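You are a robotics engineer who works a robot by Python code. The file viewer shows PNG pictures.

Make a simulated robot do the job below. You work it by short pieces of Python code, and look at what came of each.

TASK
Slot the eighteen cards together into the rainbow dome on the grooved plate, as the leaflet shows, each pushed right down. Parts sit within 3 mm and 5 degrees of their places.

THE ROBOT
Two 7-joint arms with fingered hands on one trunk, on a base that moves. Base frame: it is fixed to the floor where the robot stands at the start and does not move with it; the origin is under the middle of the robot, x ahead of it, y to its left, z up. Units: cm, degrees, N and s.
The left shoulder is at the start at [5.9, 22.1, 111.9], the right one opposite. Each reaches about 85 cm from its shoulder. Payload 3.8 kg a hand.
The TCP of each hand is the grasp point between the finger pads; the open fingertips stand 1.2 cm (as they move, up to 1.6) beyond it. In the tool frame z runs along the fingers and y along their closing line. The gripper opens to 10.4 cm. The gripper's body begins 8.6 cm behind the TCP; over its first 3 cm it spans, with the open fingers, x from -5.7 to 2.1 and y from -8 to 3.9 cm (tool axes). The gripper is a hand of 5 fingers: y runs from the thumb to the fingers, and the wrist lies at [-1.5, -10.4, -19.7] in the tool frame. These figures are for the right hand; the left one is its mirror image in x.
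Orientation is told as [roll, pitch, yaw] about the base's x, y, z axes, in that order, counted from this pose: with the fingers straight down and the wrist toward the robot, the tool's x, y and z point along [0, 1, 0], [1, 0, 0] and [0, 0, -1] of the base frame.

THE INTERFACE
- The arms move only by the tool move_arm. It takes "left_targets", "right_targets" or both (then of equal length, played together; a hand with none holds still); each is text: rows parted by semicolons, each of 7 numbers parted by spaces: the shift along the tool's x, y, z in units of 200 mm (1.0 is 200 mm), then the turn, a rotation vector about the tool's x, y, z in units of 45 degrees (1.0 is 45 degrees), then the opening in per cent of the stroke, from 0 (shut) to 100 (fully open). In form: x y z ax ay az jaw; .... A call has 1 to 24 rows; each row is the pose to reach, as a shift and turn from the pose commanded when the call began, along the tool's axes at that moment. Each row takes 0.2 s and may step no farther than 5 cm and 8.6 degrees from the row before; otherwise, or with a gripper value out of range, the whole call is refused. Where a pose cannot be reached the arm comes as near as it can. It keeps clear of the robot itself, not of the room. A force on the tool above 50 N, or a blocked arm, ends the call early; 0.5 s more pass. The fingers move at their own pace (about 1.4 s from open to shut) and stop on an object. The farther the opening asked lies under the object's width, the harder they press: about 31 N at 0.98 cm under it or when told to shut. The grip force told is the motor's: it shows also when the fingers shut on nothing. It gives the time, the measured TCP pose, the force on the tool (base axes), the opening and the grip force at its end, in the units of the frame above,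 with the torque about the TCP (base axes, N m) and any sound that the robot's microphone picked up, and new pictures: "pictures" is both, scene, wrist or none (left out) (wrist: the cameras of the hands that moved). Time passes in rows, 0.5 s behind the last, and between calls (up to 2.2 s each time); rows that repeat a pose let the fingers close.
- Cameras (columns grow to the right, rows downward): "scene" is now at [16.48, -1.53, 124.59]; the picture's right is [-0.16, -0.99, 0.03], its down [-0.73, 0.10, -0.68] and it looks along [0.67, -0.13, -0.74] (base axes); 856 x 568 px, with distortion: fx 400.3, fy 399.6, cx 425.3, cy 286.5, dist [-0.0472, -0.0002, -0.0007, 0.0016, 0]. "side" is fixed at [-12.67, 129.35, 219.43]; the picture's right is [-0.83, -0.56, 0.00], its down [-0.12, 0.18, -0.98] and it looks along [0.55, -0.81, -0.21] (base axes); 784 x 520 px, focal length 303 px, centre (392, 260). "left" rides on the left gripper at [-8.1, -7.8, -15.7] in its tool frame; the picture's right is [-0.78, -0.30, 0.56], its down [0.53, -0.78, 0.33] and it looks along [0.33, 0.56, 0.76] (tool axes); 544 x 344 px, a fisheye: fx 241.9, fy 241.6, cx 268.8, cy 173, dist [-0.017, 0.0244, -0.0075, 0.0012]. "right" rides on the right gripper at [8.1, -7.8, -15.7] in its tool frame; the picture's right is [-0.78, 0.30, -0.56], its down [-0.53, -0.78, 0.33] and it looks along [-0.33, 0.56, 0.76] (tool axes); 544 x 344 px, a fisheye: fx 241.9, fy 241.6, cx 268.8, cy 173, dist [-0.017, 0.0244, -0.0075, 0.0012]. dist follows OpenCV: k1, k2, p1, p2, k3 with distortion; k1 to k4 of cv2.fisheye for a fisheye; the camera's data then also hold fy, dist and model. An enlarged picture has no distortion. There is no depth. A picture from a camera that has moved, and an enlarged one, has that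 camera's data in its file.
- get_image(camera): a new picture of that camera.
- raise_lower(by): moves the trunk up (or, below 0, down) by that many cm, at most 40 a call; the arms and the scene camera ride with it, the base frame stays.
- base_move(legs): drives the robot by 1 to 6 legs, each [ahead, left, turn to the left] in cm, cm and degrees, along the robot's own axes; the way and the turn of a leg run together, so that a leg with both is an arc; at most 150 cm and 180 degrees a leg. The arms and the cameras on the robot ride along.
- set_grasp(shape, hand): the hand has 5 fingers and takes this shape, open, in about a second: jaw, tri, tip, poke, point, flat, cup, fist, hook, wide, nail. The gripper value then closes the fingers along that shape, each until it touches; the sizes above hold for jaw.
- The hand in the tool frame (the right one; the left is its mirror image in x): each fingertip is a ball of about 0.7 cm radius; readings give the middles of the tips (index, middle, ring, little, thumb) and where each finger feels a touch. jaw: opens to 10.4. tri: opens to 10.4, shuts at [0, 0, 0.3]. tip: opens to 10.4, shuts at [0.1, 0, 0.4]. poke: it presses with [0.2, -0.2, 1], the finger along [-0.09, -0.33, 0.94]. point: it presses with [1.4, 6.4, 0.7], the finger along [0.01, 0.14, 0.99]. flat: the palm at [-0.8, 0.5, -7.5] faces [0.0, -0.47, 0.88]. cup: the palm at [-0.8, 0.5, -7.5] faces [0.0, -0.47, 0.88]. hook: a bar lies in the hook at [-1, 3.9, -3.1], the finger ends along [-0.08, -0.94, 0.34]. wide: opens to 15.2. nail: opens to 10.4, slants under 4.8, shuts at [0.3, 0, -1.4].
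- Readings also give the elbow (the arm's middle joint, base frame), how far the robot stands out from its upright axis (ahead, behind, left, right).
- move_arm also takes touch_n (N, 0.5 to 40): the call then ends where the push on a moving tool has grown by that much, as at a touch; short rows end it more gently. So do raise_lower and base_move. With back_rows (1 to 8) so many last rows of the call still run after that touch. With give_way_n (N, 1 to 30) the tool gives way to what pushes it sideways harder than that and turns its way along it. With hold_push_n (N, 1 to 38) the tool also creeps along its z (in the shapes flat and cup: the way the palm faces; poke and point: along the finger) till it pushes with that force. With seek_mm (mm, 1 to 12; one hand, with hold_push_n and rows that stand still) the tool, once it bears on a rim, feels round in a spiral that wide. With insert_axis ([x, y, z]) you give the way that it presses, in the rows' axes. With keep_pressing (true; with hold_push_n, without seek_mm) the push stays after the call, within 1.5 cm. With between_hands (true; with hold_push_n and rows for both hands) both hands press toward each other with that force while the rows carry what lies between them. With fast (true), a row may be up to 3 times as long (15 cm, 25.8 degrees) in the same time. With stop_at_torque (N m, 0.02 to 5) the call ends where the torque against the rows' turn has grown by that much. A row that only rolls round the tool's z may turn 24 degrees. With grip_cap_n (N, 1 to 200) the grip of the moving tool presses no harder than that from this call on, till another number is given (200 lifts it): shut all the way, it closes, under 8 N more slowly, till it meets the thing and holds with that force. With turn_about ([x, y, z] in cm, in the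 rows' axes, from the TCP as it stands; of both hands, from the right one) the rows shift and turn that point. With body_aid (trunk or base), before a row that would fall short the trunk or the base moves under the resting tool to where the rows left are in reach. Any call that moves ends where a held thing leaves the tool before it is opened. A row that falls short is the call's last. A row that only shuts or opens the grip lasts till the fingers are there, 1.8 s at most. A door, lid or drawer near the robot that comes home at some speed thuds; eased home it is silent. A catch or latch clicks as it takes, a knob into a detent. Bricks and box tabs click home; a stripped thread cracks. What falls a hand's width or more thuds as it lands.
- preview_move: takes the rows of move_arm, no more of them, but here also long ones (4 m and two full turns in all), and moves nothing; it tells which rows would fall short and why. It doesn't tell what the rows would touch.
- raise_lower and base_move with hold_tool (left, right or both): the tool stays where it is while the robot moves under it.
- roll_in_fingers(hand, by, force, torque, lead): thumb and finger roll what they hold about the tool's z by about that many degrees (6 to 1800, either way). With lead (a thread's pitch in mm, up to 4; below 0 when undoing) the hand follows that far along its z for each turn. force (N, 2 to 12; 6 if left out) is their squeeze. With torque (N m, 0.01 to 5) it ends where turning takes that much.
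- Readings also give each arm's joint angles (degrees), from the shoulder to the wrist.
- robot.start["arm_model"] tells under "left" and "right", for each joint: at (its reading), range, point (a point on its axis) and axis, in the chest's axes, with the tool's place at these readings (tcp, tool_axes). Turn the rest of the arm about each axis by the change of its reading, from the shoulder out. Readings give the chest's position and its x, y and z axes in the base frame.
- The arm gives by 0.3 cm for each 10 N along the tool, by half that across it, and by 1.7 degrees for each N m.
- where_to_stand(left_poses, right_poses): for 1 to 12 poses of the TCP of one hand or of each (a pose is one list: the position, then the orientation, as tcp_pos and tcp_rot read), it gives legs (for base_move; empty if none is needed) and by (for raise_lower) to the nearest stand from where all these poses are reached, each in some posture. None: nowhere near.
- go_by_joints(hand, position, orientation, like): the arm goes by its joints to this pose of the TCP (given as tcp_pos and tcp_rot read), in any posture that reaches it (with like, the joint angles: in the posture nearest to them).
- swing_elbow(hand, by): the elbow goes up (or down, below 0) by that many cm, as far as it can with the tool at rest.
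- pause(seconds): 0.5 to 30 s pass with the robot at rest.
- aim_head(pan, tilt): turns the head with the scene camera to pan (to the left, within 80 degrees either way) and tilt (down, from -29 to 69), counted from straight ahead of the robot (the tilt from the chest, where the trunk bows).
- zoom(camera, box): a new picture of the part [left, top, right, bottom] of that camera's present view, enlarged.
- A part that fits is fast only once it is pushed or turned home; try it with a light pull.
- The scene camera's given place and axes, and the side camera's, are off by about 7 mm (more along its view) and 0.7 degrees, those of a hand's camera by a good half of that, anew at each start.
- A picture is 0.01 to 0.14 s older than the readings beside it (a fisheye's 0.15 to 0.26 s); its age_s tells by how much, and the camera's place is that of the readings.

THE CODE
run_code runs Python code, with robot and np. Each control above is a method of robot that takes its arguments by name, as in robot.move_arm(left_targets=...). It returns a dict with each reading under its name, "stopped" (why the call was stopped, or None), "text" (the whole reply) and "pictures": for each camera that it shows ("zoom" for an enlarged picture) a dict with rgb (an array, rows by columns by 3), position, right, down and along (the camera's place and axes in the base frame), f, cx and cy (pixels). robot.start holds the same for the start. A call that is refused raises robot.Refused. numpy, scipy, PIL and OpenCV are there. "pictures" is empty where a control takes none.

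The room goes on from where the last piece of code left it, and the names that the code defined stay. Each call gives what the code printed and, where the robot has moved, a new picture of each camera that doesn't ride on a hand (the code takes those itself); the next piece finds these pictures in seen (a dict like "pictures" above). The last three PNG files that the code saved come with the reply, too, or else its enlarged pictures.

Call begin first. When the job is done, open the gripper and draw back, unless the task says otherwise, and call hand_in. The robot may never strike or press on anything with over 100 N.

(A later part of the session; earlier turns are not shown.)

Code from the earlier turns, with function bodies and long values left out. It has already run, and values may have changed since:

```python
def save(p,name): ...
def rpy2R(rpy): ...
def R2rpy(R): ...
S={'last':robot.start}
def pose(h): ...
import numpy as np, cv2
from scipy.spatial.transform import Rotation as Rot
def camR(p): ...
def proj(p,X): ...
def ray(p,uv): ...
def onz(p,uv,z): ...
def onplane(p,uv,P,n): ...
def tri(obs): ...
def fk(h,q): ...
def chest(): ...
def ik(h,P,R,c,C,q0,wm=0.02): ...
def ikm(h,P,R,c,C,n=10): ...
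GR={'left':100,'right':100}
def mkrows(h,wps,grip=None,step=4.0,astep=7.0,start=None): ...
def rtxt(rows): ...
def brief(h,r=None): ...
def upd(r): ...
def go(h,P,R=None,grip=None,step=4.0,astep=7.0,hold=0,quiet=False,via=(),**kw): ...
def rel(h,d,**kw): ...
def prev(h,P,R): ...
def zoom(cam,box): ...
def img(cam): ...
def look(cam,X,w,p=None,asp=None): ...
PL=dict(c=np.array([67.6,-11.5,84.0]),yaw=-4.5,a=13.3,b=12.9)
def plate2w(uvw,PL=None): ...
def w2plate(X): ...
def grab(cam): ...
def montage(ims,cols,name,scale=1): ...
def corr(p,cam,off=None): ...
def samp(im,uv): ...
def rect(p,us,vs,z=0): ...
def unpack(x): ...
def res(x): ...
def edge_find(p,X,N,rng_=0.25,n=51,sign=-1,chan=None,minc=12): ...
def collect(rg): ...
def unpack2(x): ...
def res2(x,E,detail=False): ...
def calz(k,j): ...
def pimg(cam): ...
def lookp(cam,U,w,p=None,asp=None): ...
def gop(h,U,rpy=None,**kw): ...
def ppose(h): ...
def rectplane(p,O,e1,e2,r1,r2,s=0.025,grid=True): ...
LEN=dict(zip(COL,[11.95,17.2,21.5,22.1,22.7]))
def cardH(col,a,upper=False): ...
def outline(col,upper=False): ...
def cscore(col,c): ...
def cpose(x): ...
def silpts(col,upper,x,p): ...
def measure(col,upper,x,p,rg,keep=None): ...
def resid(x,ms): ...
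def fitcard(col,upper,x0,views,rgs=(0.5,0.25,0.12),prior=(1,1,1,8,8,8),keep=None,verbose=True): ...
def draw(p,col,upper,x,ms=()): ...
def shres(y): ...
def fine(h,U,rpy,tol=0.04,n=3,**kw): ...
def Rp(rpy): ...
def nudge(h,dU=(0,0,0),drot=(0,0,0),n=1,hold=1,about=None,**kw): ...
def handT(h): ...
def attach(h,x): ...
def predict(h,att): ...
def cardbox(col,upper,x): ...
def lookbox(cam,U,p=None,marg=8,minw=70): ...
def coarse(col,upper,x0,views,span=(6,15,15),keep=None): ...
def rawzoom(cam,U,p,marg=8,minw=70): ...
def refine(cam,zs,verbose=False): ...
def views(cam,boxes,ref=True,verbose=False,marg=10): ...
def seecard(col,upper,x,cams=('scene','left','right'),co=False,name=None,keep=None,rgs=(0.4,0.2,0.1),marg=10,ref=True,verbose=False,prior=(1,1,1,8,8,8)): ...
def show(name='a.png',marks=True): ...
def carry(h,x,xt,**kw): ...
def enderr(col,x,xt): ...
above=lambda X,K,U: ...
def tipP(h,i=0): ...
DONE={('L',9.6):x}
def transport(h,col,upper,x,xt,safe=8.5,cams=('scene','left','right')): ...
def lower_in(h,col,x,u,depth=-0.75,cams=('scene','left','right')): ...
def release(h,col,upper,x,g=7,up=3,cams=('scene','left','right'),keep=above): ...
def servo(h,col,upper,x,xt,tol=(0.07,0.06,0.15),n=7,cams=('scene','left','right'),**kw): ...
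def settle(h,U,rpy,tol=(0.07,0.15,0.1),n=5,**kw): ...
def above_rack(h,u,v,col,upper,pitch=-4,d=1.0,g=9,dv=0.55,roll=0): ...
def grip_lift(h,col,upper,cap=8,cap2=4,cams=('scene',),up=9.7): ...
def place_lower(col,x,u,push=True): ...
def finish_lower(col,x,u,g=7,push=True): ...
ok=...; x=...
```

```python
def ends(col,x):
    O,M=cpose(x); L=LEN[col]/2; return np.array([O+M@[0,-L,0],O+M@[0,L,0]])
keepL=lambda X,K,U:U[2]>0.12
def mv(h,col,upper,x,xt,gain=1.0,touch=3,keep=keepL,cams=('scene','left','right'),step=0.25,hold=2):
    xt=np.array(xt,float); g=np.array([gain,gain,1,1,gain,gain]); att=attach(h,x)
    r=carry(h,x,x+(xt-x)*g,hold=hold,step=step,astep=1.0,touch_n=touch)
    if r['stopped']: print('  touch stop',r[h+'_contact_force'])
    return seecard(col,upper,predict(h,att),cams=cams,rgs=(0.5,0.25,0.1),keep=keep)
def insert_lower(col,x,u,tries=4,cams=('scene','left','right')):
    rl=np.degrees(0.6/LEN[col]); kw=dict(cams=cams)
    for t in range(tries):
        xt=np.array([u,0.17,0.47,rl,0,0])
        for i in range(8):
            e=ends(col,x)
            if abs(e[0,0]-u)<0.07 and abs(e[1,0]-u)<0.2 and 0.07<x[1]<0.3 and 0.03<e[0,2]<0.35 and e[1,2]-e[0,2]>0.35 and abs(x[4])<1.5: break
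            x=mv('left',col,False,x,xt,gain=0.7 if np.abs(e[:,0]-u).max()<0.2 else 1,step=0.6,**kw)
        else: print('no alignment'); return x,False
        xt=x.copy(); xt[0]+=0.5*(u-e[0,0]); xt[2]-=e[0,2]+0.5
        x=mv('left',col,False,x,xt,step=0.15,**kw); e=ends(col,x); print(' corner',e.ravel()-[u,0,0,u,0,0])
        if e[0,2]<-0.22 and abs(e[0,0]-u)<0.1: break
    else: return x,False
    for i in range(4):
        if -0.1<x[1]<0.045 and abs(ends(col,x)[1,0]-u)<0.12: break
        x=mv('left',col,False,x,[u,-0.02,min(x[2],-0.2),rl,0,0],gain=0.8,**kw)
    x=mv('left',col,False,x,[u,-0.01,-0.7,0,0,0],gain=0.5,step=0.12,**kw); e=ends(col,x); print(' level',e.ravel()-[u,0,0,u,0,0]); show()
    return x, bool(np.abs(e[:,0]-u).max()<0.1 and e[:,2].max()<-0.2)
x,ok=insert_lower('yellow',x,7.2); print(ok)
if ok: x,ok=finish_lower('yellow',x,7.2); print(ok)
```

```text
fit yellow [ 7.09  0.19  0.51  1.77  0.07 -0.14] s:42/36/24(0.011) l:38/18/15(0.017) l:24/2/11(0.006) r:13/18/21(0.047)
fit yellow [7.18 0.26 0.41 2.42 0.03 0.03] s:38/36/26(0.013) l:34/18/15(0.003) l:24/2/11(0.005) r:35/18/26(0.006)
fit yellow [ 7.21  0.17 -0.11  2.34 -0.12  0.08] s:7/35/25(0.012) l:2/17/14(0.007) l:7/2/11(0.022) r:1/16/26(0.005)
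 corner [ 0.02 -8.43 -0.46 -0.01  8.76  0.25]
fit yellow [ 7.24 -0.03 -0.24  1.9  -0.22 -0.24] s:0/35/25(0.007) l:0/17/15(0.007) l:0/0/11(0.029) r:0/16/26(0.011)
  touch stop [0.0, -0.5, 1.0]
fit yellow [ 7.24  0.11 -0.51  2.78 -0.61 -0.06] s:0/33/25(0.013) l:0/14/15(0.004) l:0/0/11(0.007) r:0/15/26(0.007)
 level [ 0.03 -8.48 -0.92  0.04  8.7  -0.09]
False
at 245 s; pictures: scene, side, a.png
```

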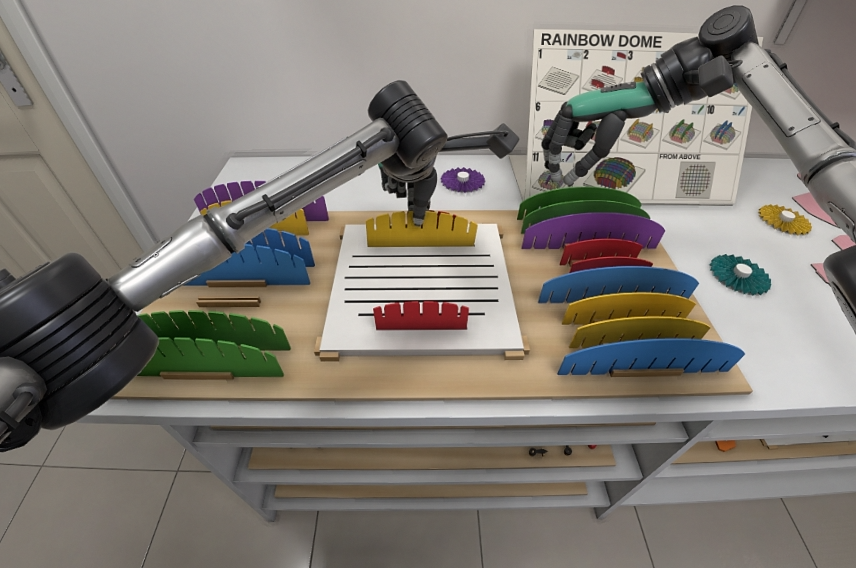

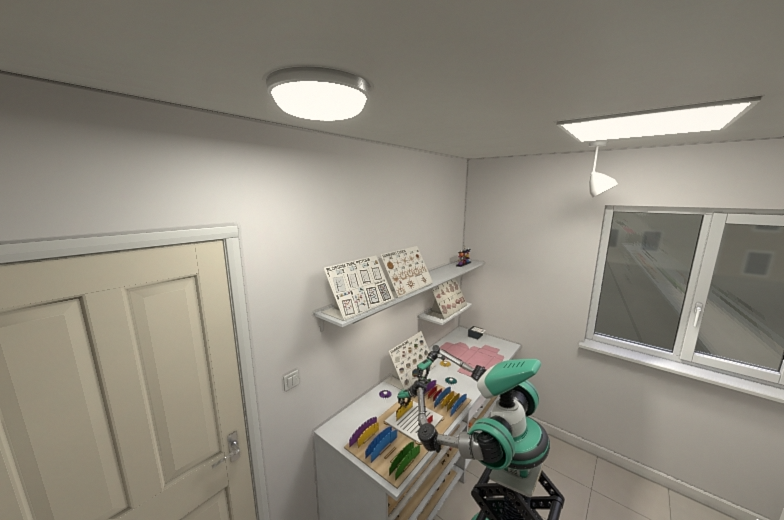

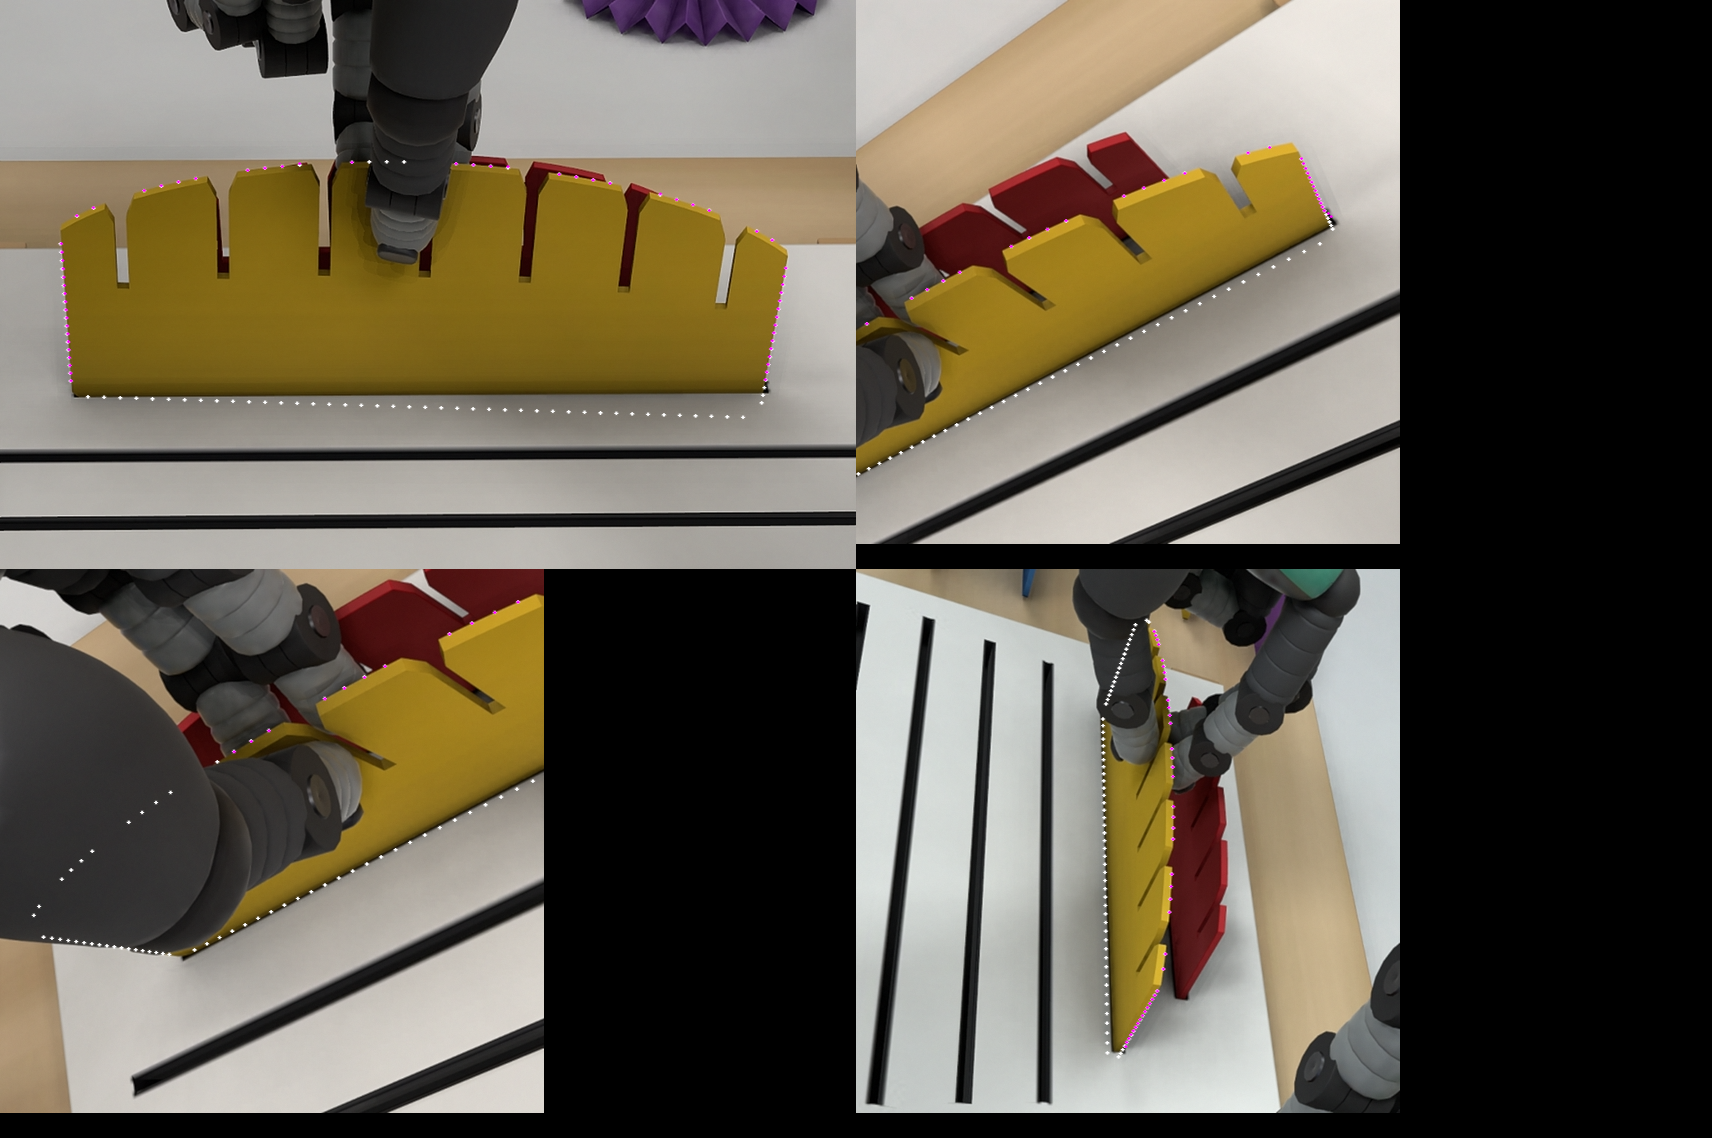

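```python
r=nudge('left',(0,-0.12,0),n=2,hold=1,touch_n=3)
x,ok=finish_lower('yellow',x,7.2,push=False); print(ok)
```

```text
open 0.53 None [0.08, -0.08, 0.12]
back [0.4, -0.4, 0.6] None
fit yellow [ 7.2  -0.03 -1.04 -0.12  0.13 -0.05] s:0/30/28(0.004) l:0/15/14(0.006) l:0/6/8(0.005) r:0/24/18(0.005)
[-0.01 -0.03  0.01  0.01 -0.03 -0.02]
True
at 250 s; pictures: scene, side, a.png
```

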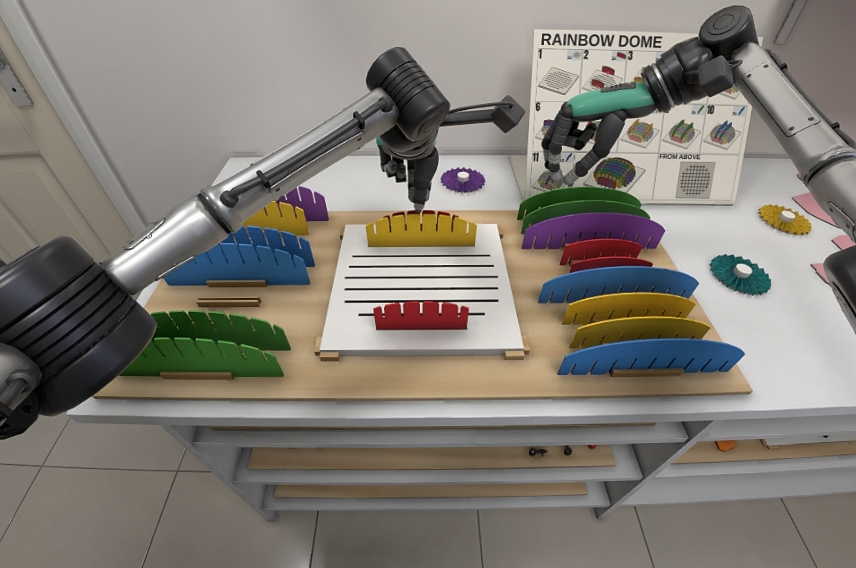

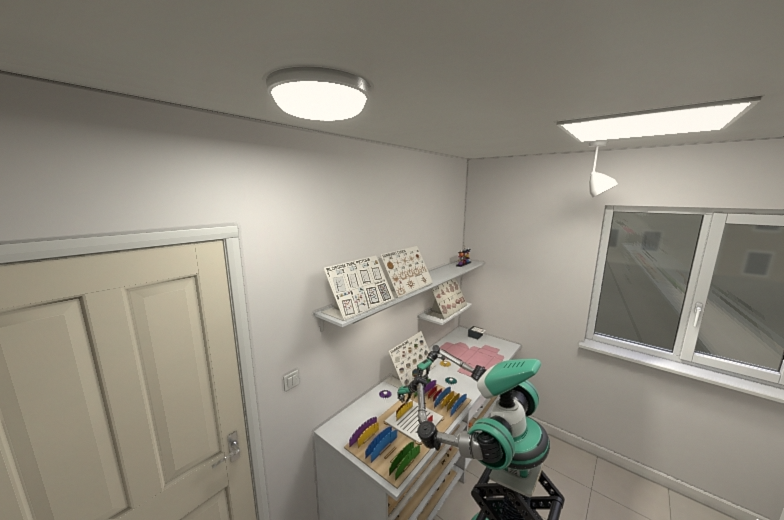

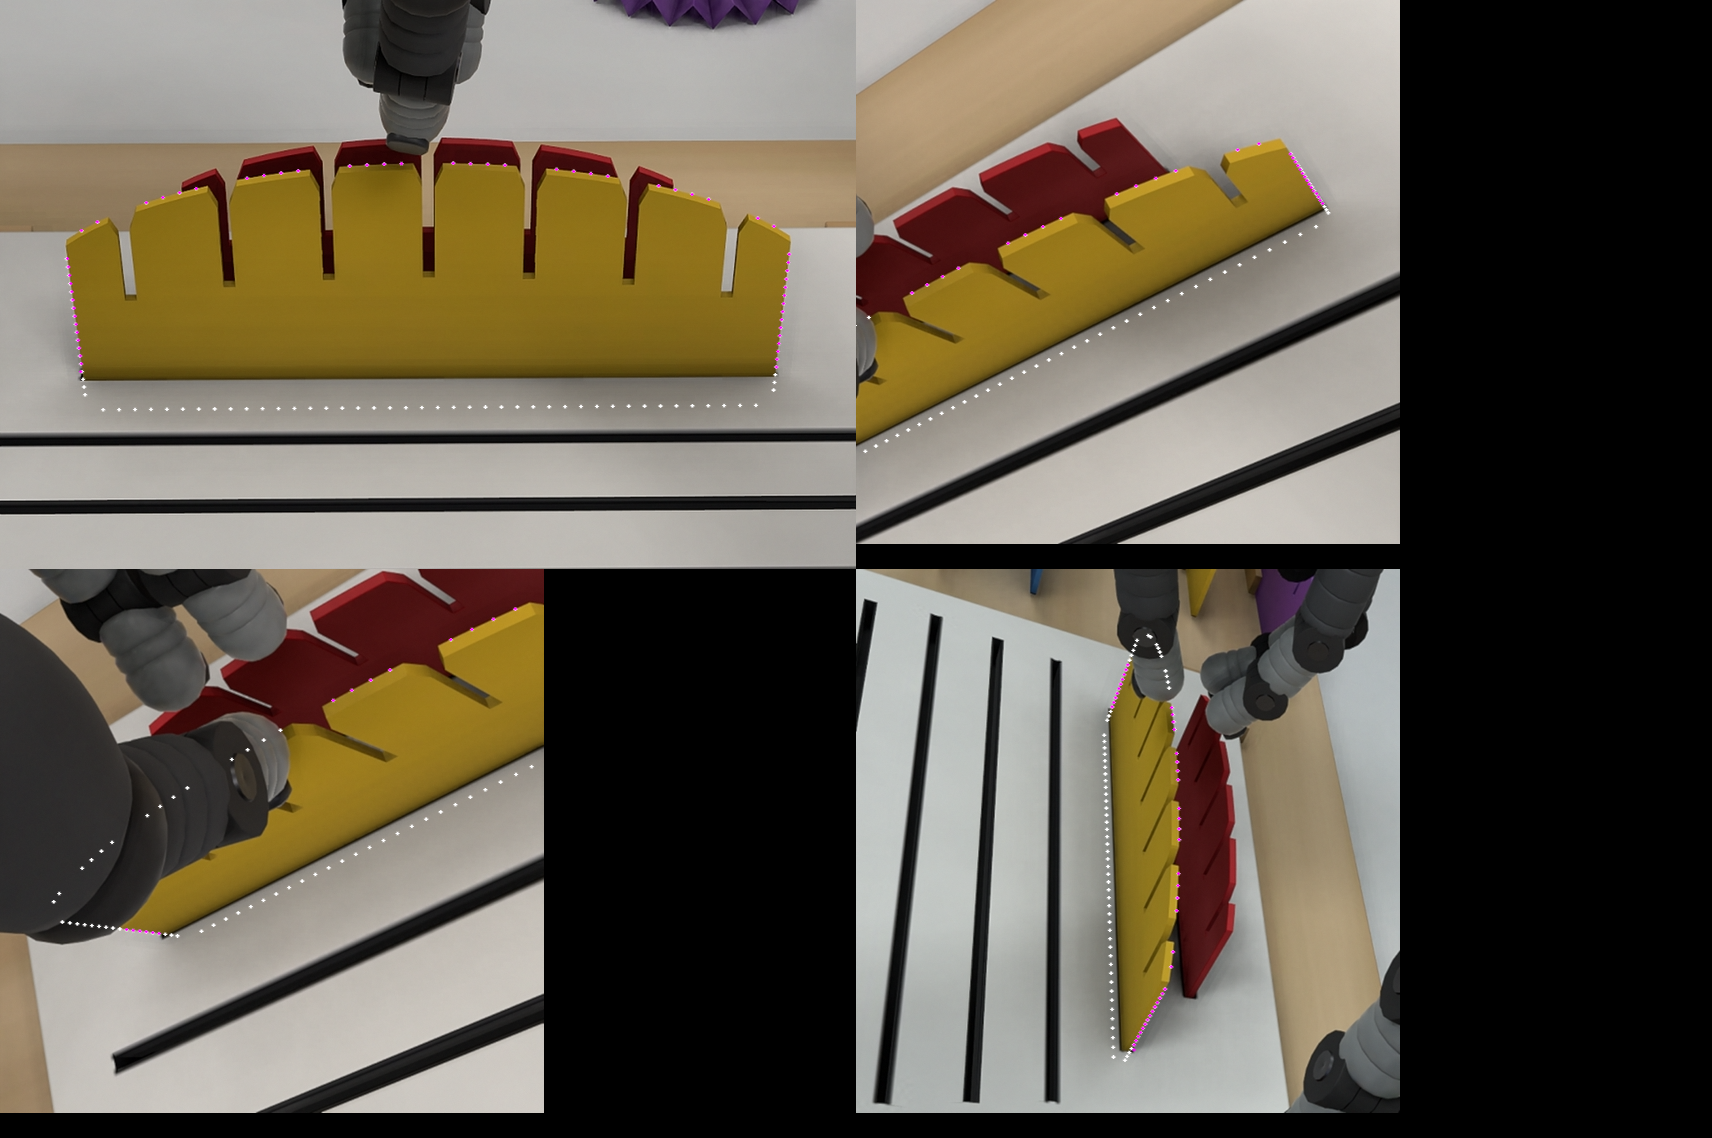

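```python
def show(name='a.png',marks=True,hgt=340):
    ims=[draw(v,*S['cu'],S['x'],S['ms']) if marks else v['rgb'] for v in S['V']]
    ims=[cv2.resize(i,(int(i.shape[1]*hgt/i.shape[0]),hgt),interpolation=cv2.INTER_AREA) for i in ims]
    save(np.concatenate(ims,1),name)
def insert_lower(col,x,u,tries=4,cams=('scene','left','right')):
    rl=np.degrees(0.6/LEN[col]); kw=dict(cams=cams)
    for t in range(tries):
        xt=np.array([u,0.17,0.47,rl,0,0])
        for i in range(9):
            e=ends(col,x)
            if abs(e[0,0]-u)<0.07 and abs(e[1,0]-u)<0.2 and 0.07<x[1]<0.3 and 0.03<e[0,2]<0.35 and e[1,2]-e[0,2]>0.35 and abs(x[4])<1.5: break
            x=mv('left',col,False,x,xt,gain=0.7 if np.abs(e[:,0]-u).max()<0.2 else 1,step=0.6,**kw)
        else: print('no alignment'); show(); return x,False
        xt=x.copy(); xt[0]+=0.5*(u-e[0,0]); xt[2]-=e[0,2]+0.5
        x=mv('left',col,False,x,xt,step=0.15,**kw); e=ends(col,x); print(' corner',e.ravel()-[u,0,0,u,0,0])
        if e[0,2]<-0.22 and abs(e[0,0]-u)<0.1: break
    else: show(); return x,False
    for i in range(4):
        if x[1]<0.045 and abs(ends(col,x)[1,0]-u)<0.12: break
        x=mv('left',col,False,x,[u,-0.04,min(x[2],-0.2),x[3],0,0],gain=0.8,**kw)
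    x=mv('left',col,False,x,[u,x[1]-0.06,-0.7,x[3],0,0],gain=0.6,step=0.12,**kw); e=ends(col,x); print(' level',e.ravel()-[u,0,0,u,0,0]); show()
    return x, bool(np.abs(e[:,0]-u).max()<0.11 and e[0,2]<-0.6 and e[1,2]<0.05 and x[1]<0.14)
def do_lower(col,ur,u,pitch=-4,d=1.05,obs=None):
    above_rack('left',ur,27.93,col,False,pitch=pitch,d=d)
    x=grip_lift('left',col,False,up=10)
    if x is None: return None,False
    S['x']=x
    if obs is not None: gop('right',obs,[10,-10,65],hold=1,quiet=True)
    x=transport('left',col,False,x,[u,0.17,2,1.5,0,0])
    x,ok=insert_lower(col,x,u)
    if ok: x,ok=finish_lower(col,x,u,push=False)
    return x,ok
x,ok=do_lower('yellow',12.0,-7.2,pitch=-10,d=1.05,obs=[4,-20,13]); print(ok)
```

```text
left at [11.93 28.47  7.37] [-0.4  -9.7   0.12] err [ 0.01 -0.01 -0.25] n 0 0.75
down (array([11.72, 28.2 ,  5.27]), array([-0.4 , -9.8 ,  0.12])) None None
left at [11.95 28.38  5.22] [ 0.2  -9.8  -0.08] err [ 0.03 -0.1  -0.05] n 4 0.75
grip 7.5 0.0 [[-0.87, 0.13, 0.32], [0.89, 0.08, 0.34], None, None, [0.0, -0.16, 0.34]] [-0.23, 0.17, 0.04]
lift [0.8, 0.1, -0.1] [[-0.87, -0.1, 0.47], [0.97, 0.12, 0.3], None, None, [-0.01, -0.18, 0.38]] None
up [[-0.95, -0.06, 0.49], [0.88, 0.08, 0.25], None, None, [0.03, -0.19, 0.46]] None
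fit yellow [12.23 27.97  8.64  0.14 -3.12 -3.97] s:42/36/24(0.006) l:41/18/17(0.005) l:26/2/11(0.004)
grip depth 1.015642699798776 thumb at 0.502572953572799
fit yellow [-7.31  0.33  8.34  1.42 -0.21 -0.51] s:42/36/11(0.004) l:40/18/16(0.007) l:26/0/11(0.004)
fit yellow [-7.17 -0.06  2.1   1.53 -0.54  0.52] s:22/36/22(0.031) l:39/18/16(0.007) l:25/1/11(0.008) r:36/27/28(0.008)
fit yellow [-7.24  0.16  0.46  0.24 -0.62  0.34] s:13/36/25(0.027) l:38/18/15(0.005) l:24/0/11(0.004) r:37/29/28(0.014)
fit yellow [-7.21  0.16  0.52  2.57 -0.29 -0.06] s:14/36/23(0.024) l:38/18/14(0.006) l:24/0/11(0.004) r:31/30/26(0.009)
fit yellow [-7.19 -0.01 -0.03  1.98 -0.01 -0.24] s:5/36/19(0.031) l:5/18/15(0.008) l:10/0/11(0.013) r:1/29/26(0.007)
 corner [-0.02 -8.61 -0.33  0.05  8.59  0.26]
fit yellow [-7.2  -0.01 -0.72  2.15  0.86 -0.03] s:0/32/20(0.015) l:0/15/14(0.004) l:0/0/11(0.003) r:0/25/27(0.005)
 level [-0.01 -8.6  -1.04  0.01  8.59 -0.4 ]
open 0.67 None [-0.05, 0.35, 0.1]
back [0.0, 0.7, 1.0] None
fit yellow [-7.26 -0.02 -1.01 -0.08  0.54  0.12] s:0/30/28(0.006) l:0/1/0(0.072) l:0/8/0(0.014) r:0/25/27(0.011)
[-0.05 -0.02  0.04 -0.08 -0.02  0.02]
True
at 284 s; pictures: scene, side, a.png
```

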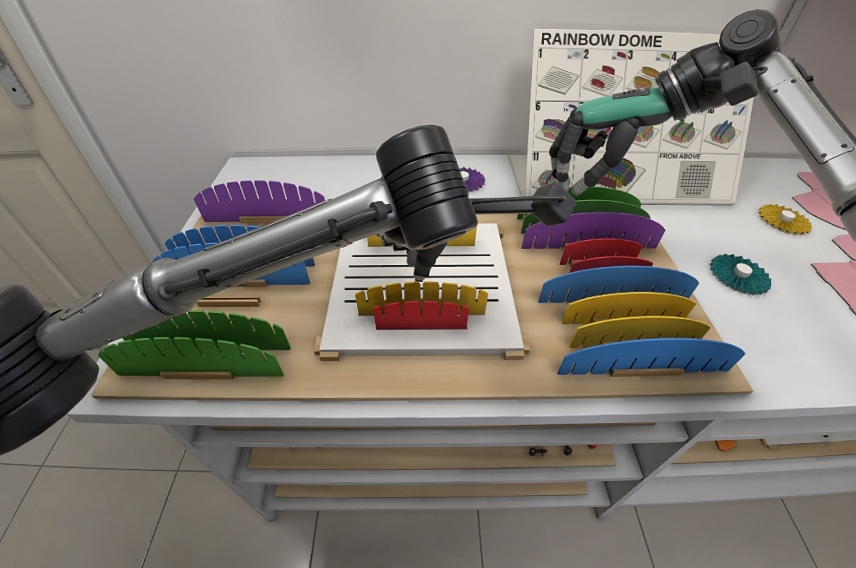

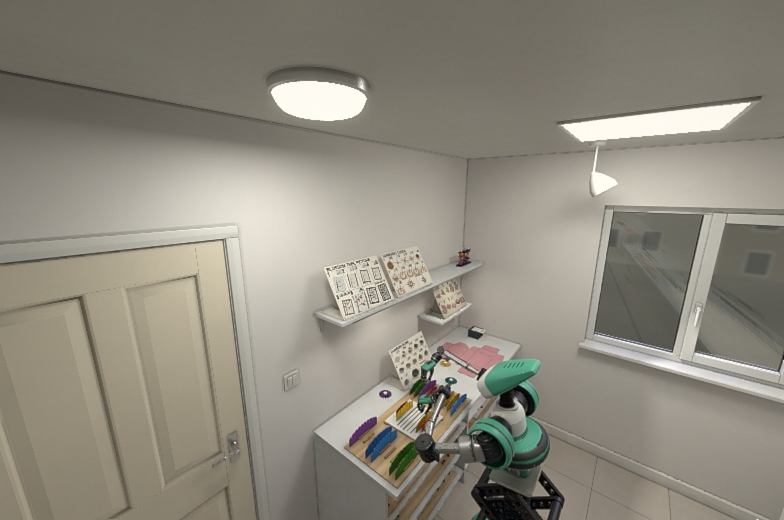

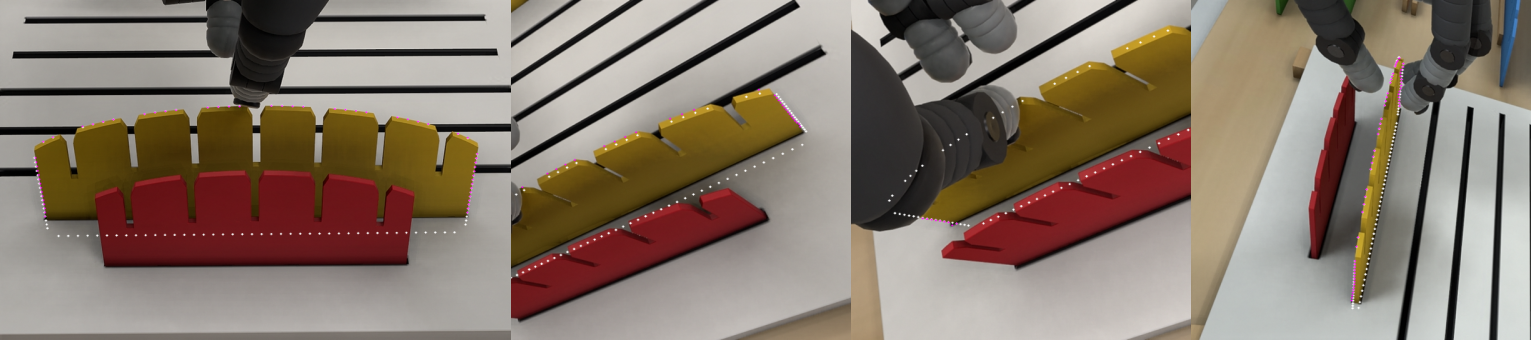

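```python
x,ok=do_lower('green',-12.05,4.8,pitch=-4,d=1.05,obs=[7,-20,13]); print(ok)
```

```text
left at [-12.14  28.65   8.19] [ 0.   -3.8   0.02] err [-0.05  0.17 -0.01] n 0 0.87
down (array([-12.14,  28.84,   5.88]), array([ 0.  , -3.8 ,  0.02])) None None
left at [-12.03  28.42   5.73] [ 0.   -3.8   0.02] err [ 0.06 -0.06 -0.12] n 1 0.87
grip 7.9 0.04 [[-0.75, 0.1, 0.4], [0.88, 0.16, 0.41], None, None, [-0.04, -0.06, 0.26]] [0.06, -0.09, 0.21]
lift [0.8, 1.0, 0.1] [[-0.78, 0.08, 0.43], [0.83, 0.1, 0.25], None, None, [-0.02, -0.13, 0.33]] None
up [[-0.79, 0.07, 0.44], [0.93, 0.03, 0.37], None, None, [-0.04, -0.17, 0.28]] None
fit green [-12.18  27.75   8.79  -2.83  -0.22  -2.21] s:52/30/26(0.013) l:49/0/19(0.008) l:31/15/13(0.007)
grip depth 0.8166257212655248 thumb at 0.37413356189859615
fit green [ 4.96  0.05  8.36  0.97 -0.22 -0.6 ] s:52/15/25(0.010) l:48/15/18(0.007) l:31/0/9(0.004)
fit green [ 4.53  0.11  2.17  1.57 -0.06 -0.05] s:41/15/30(0.013) l:47/15/17(0.013) l:31/15/10(0.012) r:50/15/28(0.010)
fit green [ 4.71 -0.05  0.46  1.54  0.14 -0.06] s:47/15/30(0.011) l:19/15/17(0.019) l:30/15/9(0.009) r:0/14/31(0.082)
fit green [4.76 0.2  0.49 1.59 0.02 0.05] s:48/15/30(0.011) l:46/15/17(0.005) l:29/15/10(0.003) r:8/15/30(0.008)
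fit green [ 4.79  0.16 -0.18  1.72  0.66  0.1 ] s:0/14/30(0.005) l:0/14/17(0.004) l:0/15/10(0.004) r:0/14/30(0.003)
 corner [  0.   -10.57  -0.5   -0.03  10.9    0.14]
fit green [ 4.8   0.04 -0.25  1.53  0.26  0.06] s:0/13/29(0.012) l:0/11/17(0.015) l:0/15/10(0.003) r:0/14/31(0.007)
fit green [ 4.8   0.08 -0.57  2.81  0.01  0.1 ] s:0/11/29(0.006) l:0/9/17(0.006) l:0/15/10(0.005) r:0/11/30(0.004)
 level [  0.02 -10.64  -1.09  -0.02  10.81  -0.04]
open 0.72 None [-0.06, -0.38, 0.12]
back [0.3, -0.1, -1.1] None
fit green [ 4.79 -0.06 -1.02  0.17 -0.01  0.05] s:0/12/34(0.003) l:0/12/18(0.005) l:0/7/9(0.001) r:0/12/19(0.004)
[-0.   -0.06 -0.01 -0.02 -0.06  0.06]
True
at 316 s; pictures: scene, side, a.png
```

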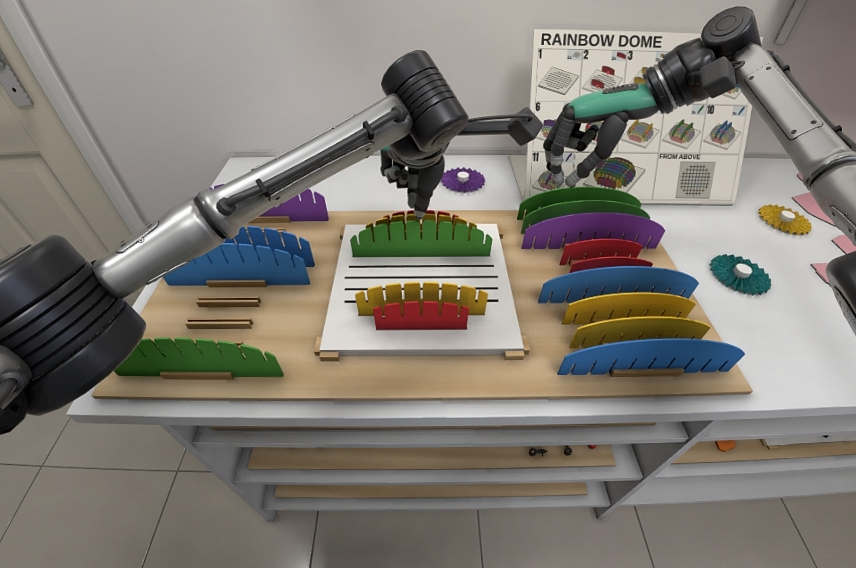

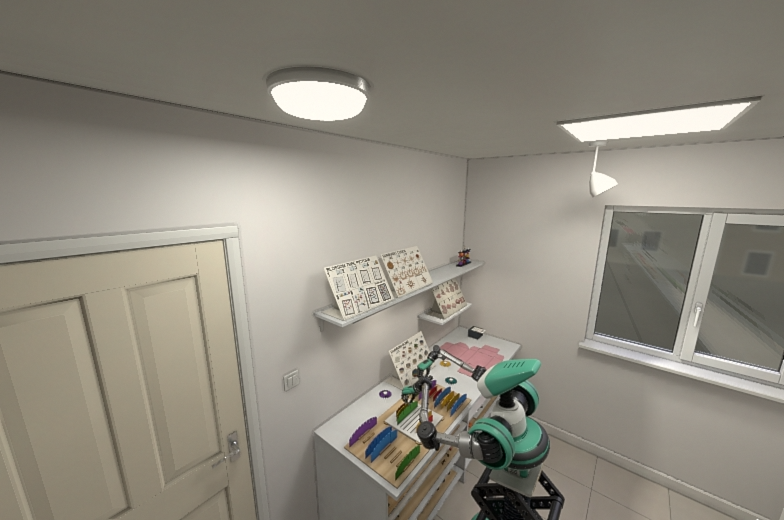

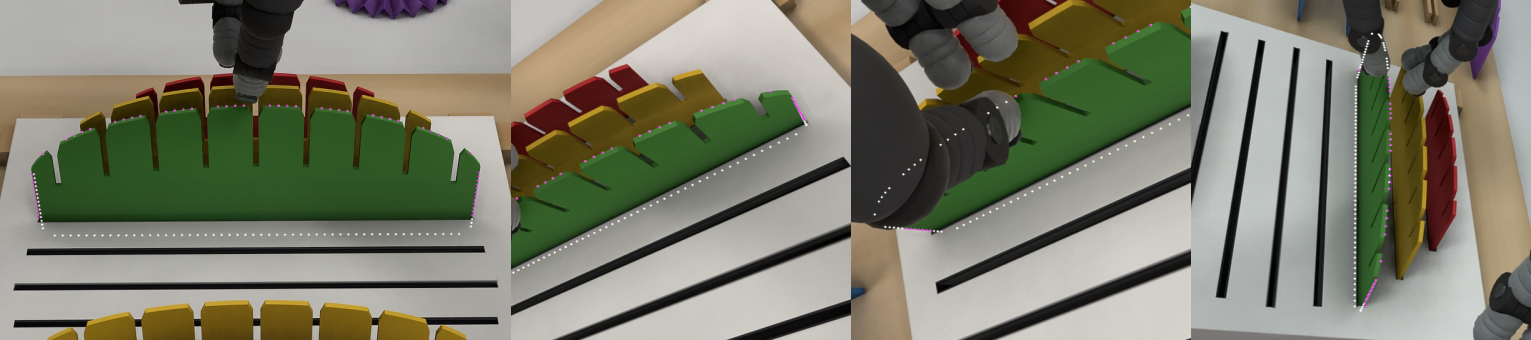

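```python
def lencheck(col):
    m=[m for m in S['ms'] if m['p']['cam']=='scene'][0]; O,M=cpose(S['x']); out=[]
    for sg in(-1,1):
        k=(m['K']==1)&(m['X'][:,1]*sg>0)
        if not k.any(): return
        vv=[((w2plate(onplane(m['p'],[e],plate2w(O+M@[X[0],0,0])[0],plate2w(M[:,0])[0]-PL['c']))[0]-O)@M)[1] for e,X in zip(m['e'][k],m['X'][k])]
        out.append(np.median(vv))
    print(col,'ends',np.round(out,3),'len',round(out[1]-out[0],3)); return out[1]-out[0]
lencheck('green'); LEN['green']=21.58
x,ok=do_lower('green',-16.03,-4.8,pitch=-4,d=1.05,obs=[5,-20,13]); print(ok); lencheck('green')
```

```text
green ends [-10.74  10.82] len 21.555
left at [-16.1   28.58   8.03] [-0.1  -4.   -0.08] err [-0.02  0.1  -0.17] n 1 0.86
down (array([-16.16,  28.48,   5.99]), array([-0.1 , -4.  , -0.08])) None None
left at [-16.06  28.52   5.9 ] [-0.1  -4.2   0.12] err [0.01 0.04 0.05] n 2 0.86
grip 7.9 0.02 [[-0.88, 0.04, 0.39], [0.89, 0.11, 0.36], None, None, [-0.06, -0.13, 0.34]] [-0.04, 0.15, 0.41]
lift [0.8, -0.6, -0.3] [[-0.85, 0.12, 0.34], [0.88, 0.11, 0.21], None, None, [-0.1, -0.12, 0.21]] None
up [[-0.89, 0.12, 0.22], [0.89, 0.18, 0.31], None, None, [-0.03, -0.07, 0.34]] None
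fit green [-16.    27.9    8.45  -0.78   0.06   1.77] s:52/30/26(0.010) l:43/0/19(0.013) l:32/15/12(0.013)
grip depth 0.8051281145384879 thumb at 0.45088722866941844
fit green [-4.93  0.23  8.57  1.41 -1.36 -0.76] s:38/27/31(0.003) l:46/15/12(0.007) l:31/15/7(0.006)
fit green [-4.83 -0.04  2.1   1.36  0.1  -0.39] s:14/30/8(0.011) l:46/15/19(0.004) l:31/15/11(0.006) r:22/28/31(0.004)
fit green [-4.66  0.07  0.41  1.35 -0.17  0.27] s:4/30/27(0.011) l:32/15/11(0.012) l:29/15/4(0.007) r:48/22/32(0.015)
fit green [-4.79  0.26  0.53  1.74  0.3   0.1 ] s:9/30/23(0.011) l:27/15/16(0.009) l:17/15/12(0.013) r:4/22/31(0.041)
fit green [-4.82  0.27 -0.23  1.86 -0.35 -0.  ] s:0/29/28(0.007) l:0/14/18(0.015) l:0/15/11(0.007) r:0/28/31(0.007)
 corner [ -0.02 -10.52  -0.58  -0.02  11.05   0.12]
fit green [-4.83  0.05 -0.13  1.82 -0.05 -0.02] s:0/29/30(0.010) l:0/14/18(0.013) l:1/15/10(0.009) r:3/29/31(0.007)
fit green [-4.82  0.03 -0.24  1.73  0.49  0.02] s:0/29/29(0.015) l:0/14/18(0.015) l:0/15/11(0.009) r:0/26/32(0.008)
fit green [-4.79 -0.01 -0.74  1.48  0.45 -0.05] s:0/26/25(0.010) l:0/12/18(0.008) l:0/14/12(0.011) r:0/20/31(0.009)
 level [  0.   -10.8   -1.02   0.02  10.77  -0.47]
open 0.62 None [0.16, 0.06, 0.02]
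back [-0.3, 0.9, -0.1] None
fit green [-4.81 -0.04 -1.01 -0.09 -0.02 -0.01] s:0/24/30(0.011) l:0/12/16(0.009) l:0/12/9(0.010) r:0/20/34(0.006)
[-0.01 -0.04  0.05 -0.01 -0.04  0.01]
True
green ends [-10.78  10.77] len 21.552
at 350 s; pictures: scene, side, a.png
```

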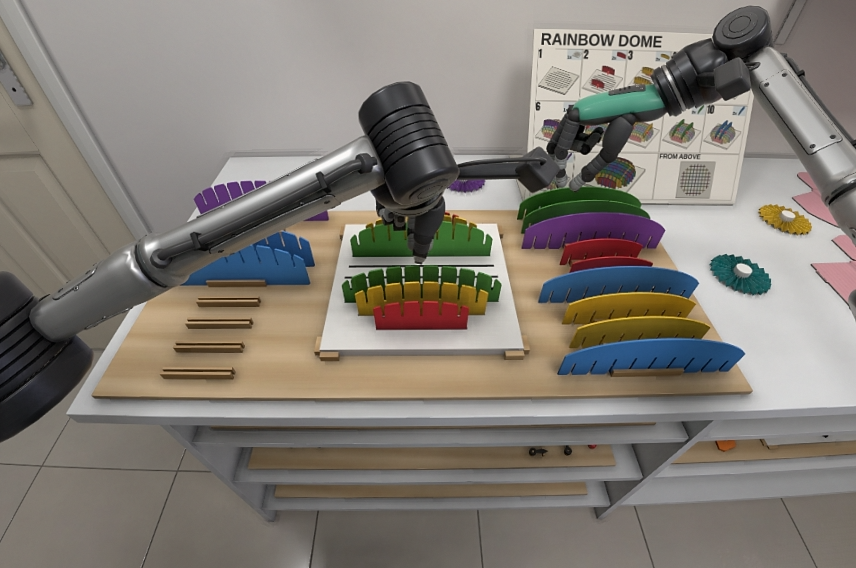

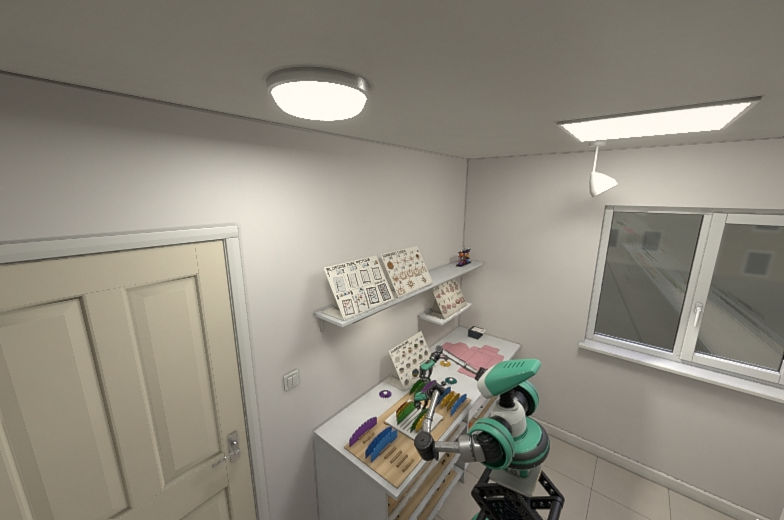

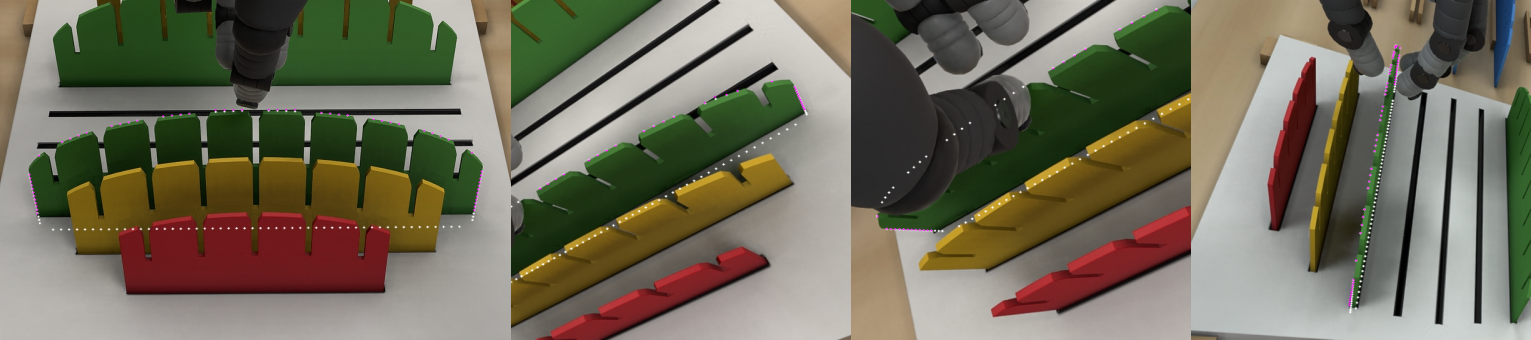

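```python
LEN.update(green=21.55,blue=22.15,purple=22.75)
x,ok=do_lower('blue',-0.03,2.4,pitch=-5,d=1.0,obs=[8,-20,13]); print(ok); lencheck('blue')
```

```text
left at [-0.   28.36  8.29] [ 0.   -5.    0.12] err [ 0.08 -0.12 -0.22] n 0 0.81
down (array([-0.17, 28.35,  6.23]), array([ 0.  , -5.  ,  0.12])) None None
left at [-0.14 28.48  6.21] [ 0.   -5.    0.12] err [-0.06 -0.   -0.  ] n 3 0.81
grip 8.3 0.02 [[-0.87, 0.12, 0.43], [0.79, 0.08, 0.32], None, None, [0.02, -0.18, 0.25]] [0.11, -0.01, 0.28]
lift [-0.7, -0.2, 0.8] [[-0.96, 0.11, 0.29], [0.98, 0.14, 0.44], None, None, [0.0, -0.22, 0.36]] None
up [[-0.9, 0.06, 0.43], [0.83, -0.02, 0.3], None, None, [0.04, -0.13, 0.31]] None
fit blue [-0.18 28.13  8.85  0.77 -0.55 -0.2 ] s:18/34/29(0.009) l:47/17/21(0.007) l:34/17/12(0.015)
grip depth 1.1198254394278404 thumb at 0.39201514481173644
fit blue [ 2.4   0.    8.27  0.25 -0.46  1.37] s:53/17/31(0.016) l:47/17/20(0.005) l:32/16/13(0.015)
fit blue [2.27 0.14 2.03 1.18 0.26 0.22] s:54/34/33(0.009) l:47/17/20(0.005) l:32/17/14(0.005) r:3/22/21(0.096)
fit blue [ 2.3   0.07  0.52  1.65  0.33 -0.3 ] s:37/34/33(0.005) l:32/17/19(0.009) l:30/17/14(0.008) r:20/26/19(0.030)
fit blue [ 2.39  0.15  0.45  1.66 -0.16  0.24] s:39/34/33(0.010) l:46/16/19(0.005) l:30/17/14(0.004) r:1/26/21(0.088)
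fit blue [ 2.4   0.13 -0.13  1.59 -1.17  0.09] s:0/32/33(0.007) l:0/14/19(0.009) l:0/0/14(0.069) r:0/26/31(0.004)
 corner [  0.02 -10.94  -0.44  -0.03  11.2    0.18]
fit blue [ 2.39  0.1  -0.27  1.54 -0.01 -0.01] s:0/32/33(0.004) l:0/14/19(0.005) l:0/17/14(0.002) r:0/22/27(0.003)
fit blue [ 2.37  0.05 -0.21  2.09  0.23  0.02] s:2/33/34(0.004) l:0/15/19(0.007) l:4/17/14(0.005) r:0/18/23(0.008)
fit blue [ 2.41 -0.03 -0.15  2.02 -0.49 -0.16] s:6/33/33(0.006) l:0/16/18(0.009) l:6/0/13(0.040) r:0/29/26(0.015)
  touch stop [0.2, 1.6, 2.0]
fit blue [ 2.42 -0.02 -0.7   1.54  1.24 -0.13] s:0/30/32(0.007) l:0/14/19(0.007) l:0/16/14(0.011) r:0/22/24(0.009)
 level [ -0.01 -11.09  -0.99   0.05  11.05  -0.4 ]
open 0.55 [None, [0.73, 2.41, 0.34], None, None, None] [-0.77, 0.25, 1.09]
back [-0.1, 0.2, -0.6] None
fit blue [ 2.44 -0.05 -1.06 -0.24 -0.14 -0.17] s:0/28/36(0.006) l:0/14/18(0.031) l:0/14/11(0.011) r:0/12/29(0.013)
[ 0.   -0.05  0.03  0.07 -0.05 -0.06]
True
blue ends [-11.08  11.1 ] len 22.182
at 386 s; pictures: scene, side, a.png
```

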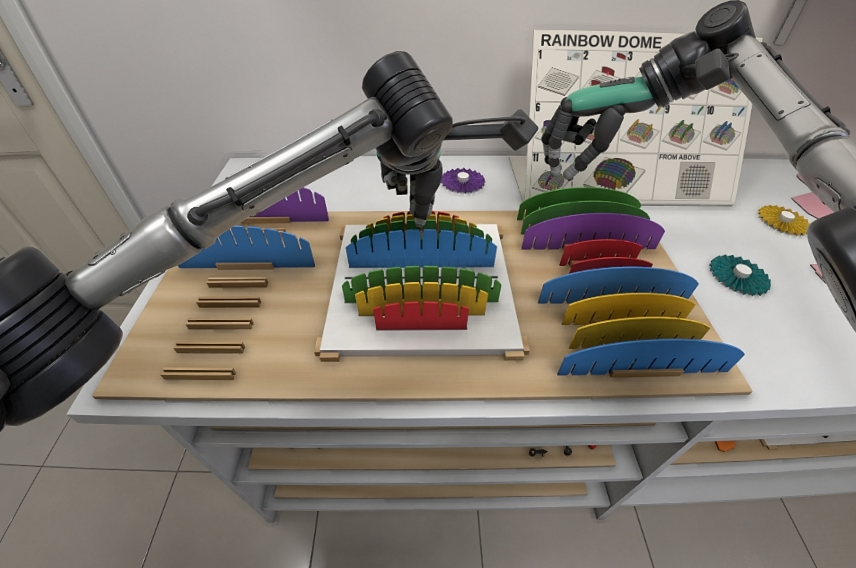

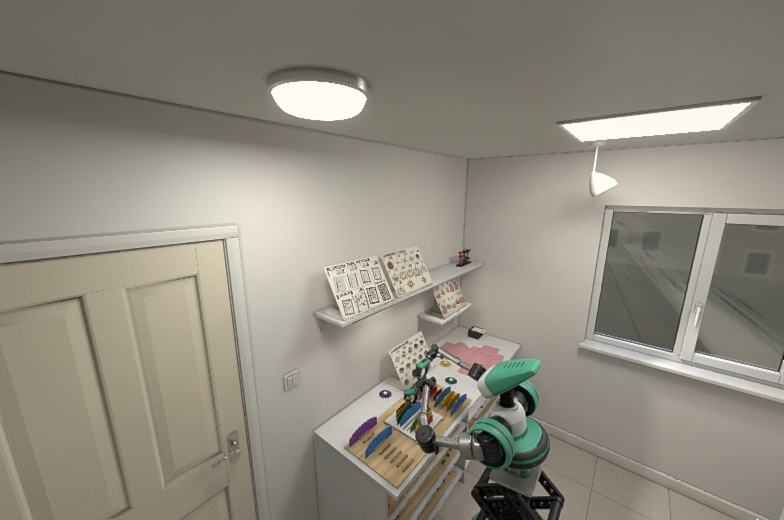

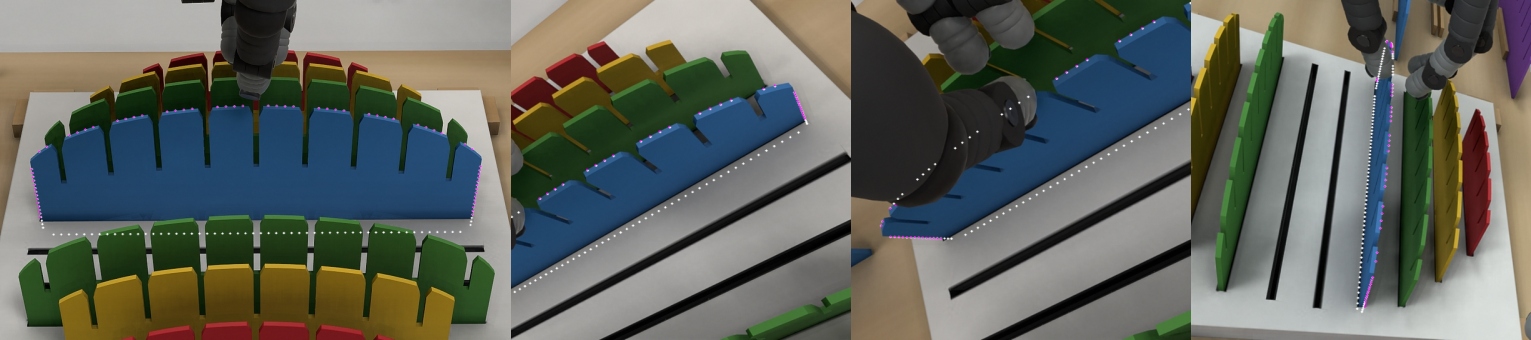

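```python
LEN.update(blue=22.17,purple=22.77)
x,ok=do_lower('blue',3.96,-2.4,pitch=-4,d=0.9,obs=[7,-20,13]); print(ok)
```

```text
left at [ 3.89 28.39  8.61] [-0.4  -4.3   0.12] err [-0.03 -0.09  0.1 ] n 0 0.81
down (array([ 3.92, 28.28,  6.24]), array([-0.4 , -4.3 ,  0.12])) None None
left at [ 3.92 28.28  6.24] [-0.4  -4.3   0.12] err [ 0.   -0.2  -0.07] n 0 0.81
grip 7.3 0.0 [[-0.9, 0.12, 0.34], [0.9, 0.1, 0.39], None, None, [0.0, -0.28, 0.28]] [0.08, 0.03, -0.02]
lift [0.1, -0.4, -0.3] [[-0.95, 0.09, 0.39], [0.92, 0.05, 0.38], None, None, [-0.01, -0.16, 0.29]] None
up [[-0.96, 0.17, 0.46], [0.82, 0.04, 0.42], None, None, [-0.06, -0.15, 0.38]] None
fit blue [ 4.04 28.07  8.53  1.29 -0.25  0.7 ] s:54/34/32(0.013) l:48/0/20(0.013) l:33/17/14(0.012)
grip depth 0.7684479243118574 thumb at 0.4089872999462043
fit blue [-2.7   0.39  8.75  1.01 -0.27 -0.61] s:9/34/33(0.012) l:46/17/19(0.002) l:33/17/14(0.004)
fit blue [-2.41 -0.17  1.79  1.49  0.58  0.86] s:6/34/6(0.017) l:47/17/6(0.004) l:31/17/8(0.002) r:0/17/21(0.007)
fit blue [-2.26  0.26  0.43  1.8  -0.48  0.01] s:0/29/9(0.013) l:6/17/10(0.016) l:5/0/9(0.071) r:46/14/34(0.010)
fit blue [-2.48  0.15  0.65  0.76  0.52 -0.11] s:0/29/0(0.007) l:5/16/10(0.012) l:9/0/5(0.091) r:34/27/34(0.007)
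fit blue [-2.28  0.14  0.32  2.04 -0.46 -0.06] s:0/28/10(0.009) l:3/15/10(0.026) l:4/17/8(0.017) r:37/10/32(0.014)
fit blue [-2.28  0.18  0.4   1.44 -1.12 -0.04] s:0/27/9(0.030) l:8/16/11(0.017) l:4/12/8(0.036) r:46/1/33(0.012)
fit blue [-2.56  0.19  0.49  1.78  1.   -0.01] s:1/27/10(0.006) l:11/15/12(0.025) l:8/17/9(0.044) r:44/34/30(0.010)
fit blue [-2.56  0.26  0.39  1.5   0.66 -0.01] s:1/27/9(0.006) l:12/15/12(0.009) l:7/17/9(0.009) r:43/33/34(0.010)
fit blue [-2.27  0.15  0.62  1.43 -0.57 -0.04] s:2/30/10(0.009) l:8/17/6(0.046) l:16/17/5(0.041) r:49/7/32(0.010)
fit blue [-2.27  0.16  0.52  1.58 -0.97 -0.02] s:0/30/10(0.015) l:5/10/10(0.055) l:5/15/8(0.032) r:43/0/31(0.012)
fit blue [-2.26  0.09  0.34  1.67 -0.87 -0.01] s:0/12/9(0.046) l:9/14/12(0.045) l:7/0/7(0.063) r:41/2/31(0.013)
no alignment
False
at 414 s; pictures: scene, side, a.png
```

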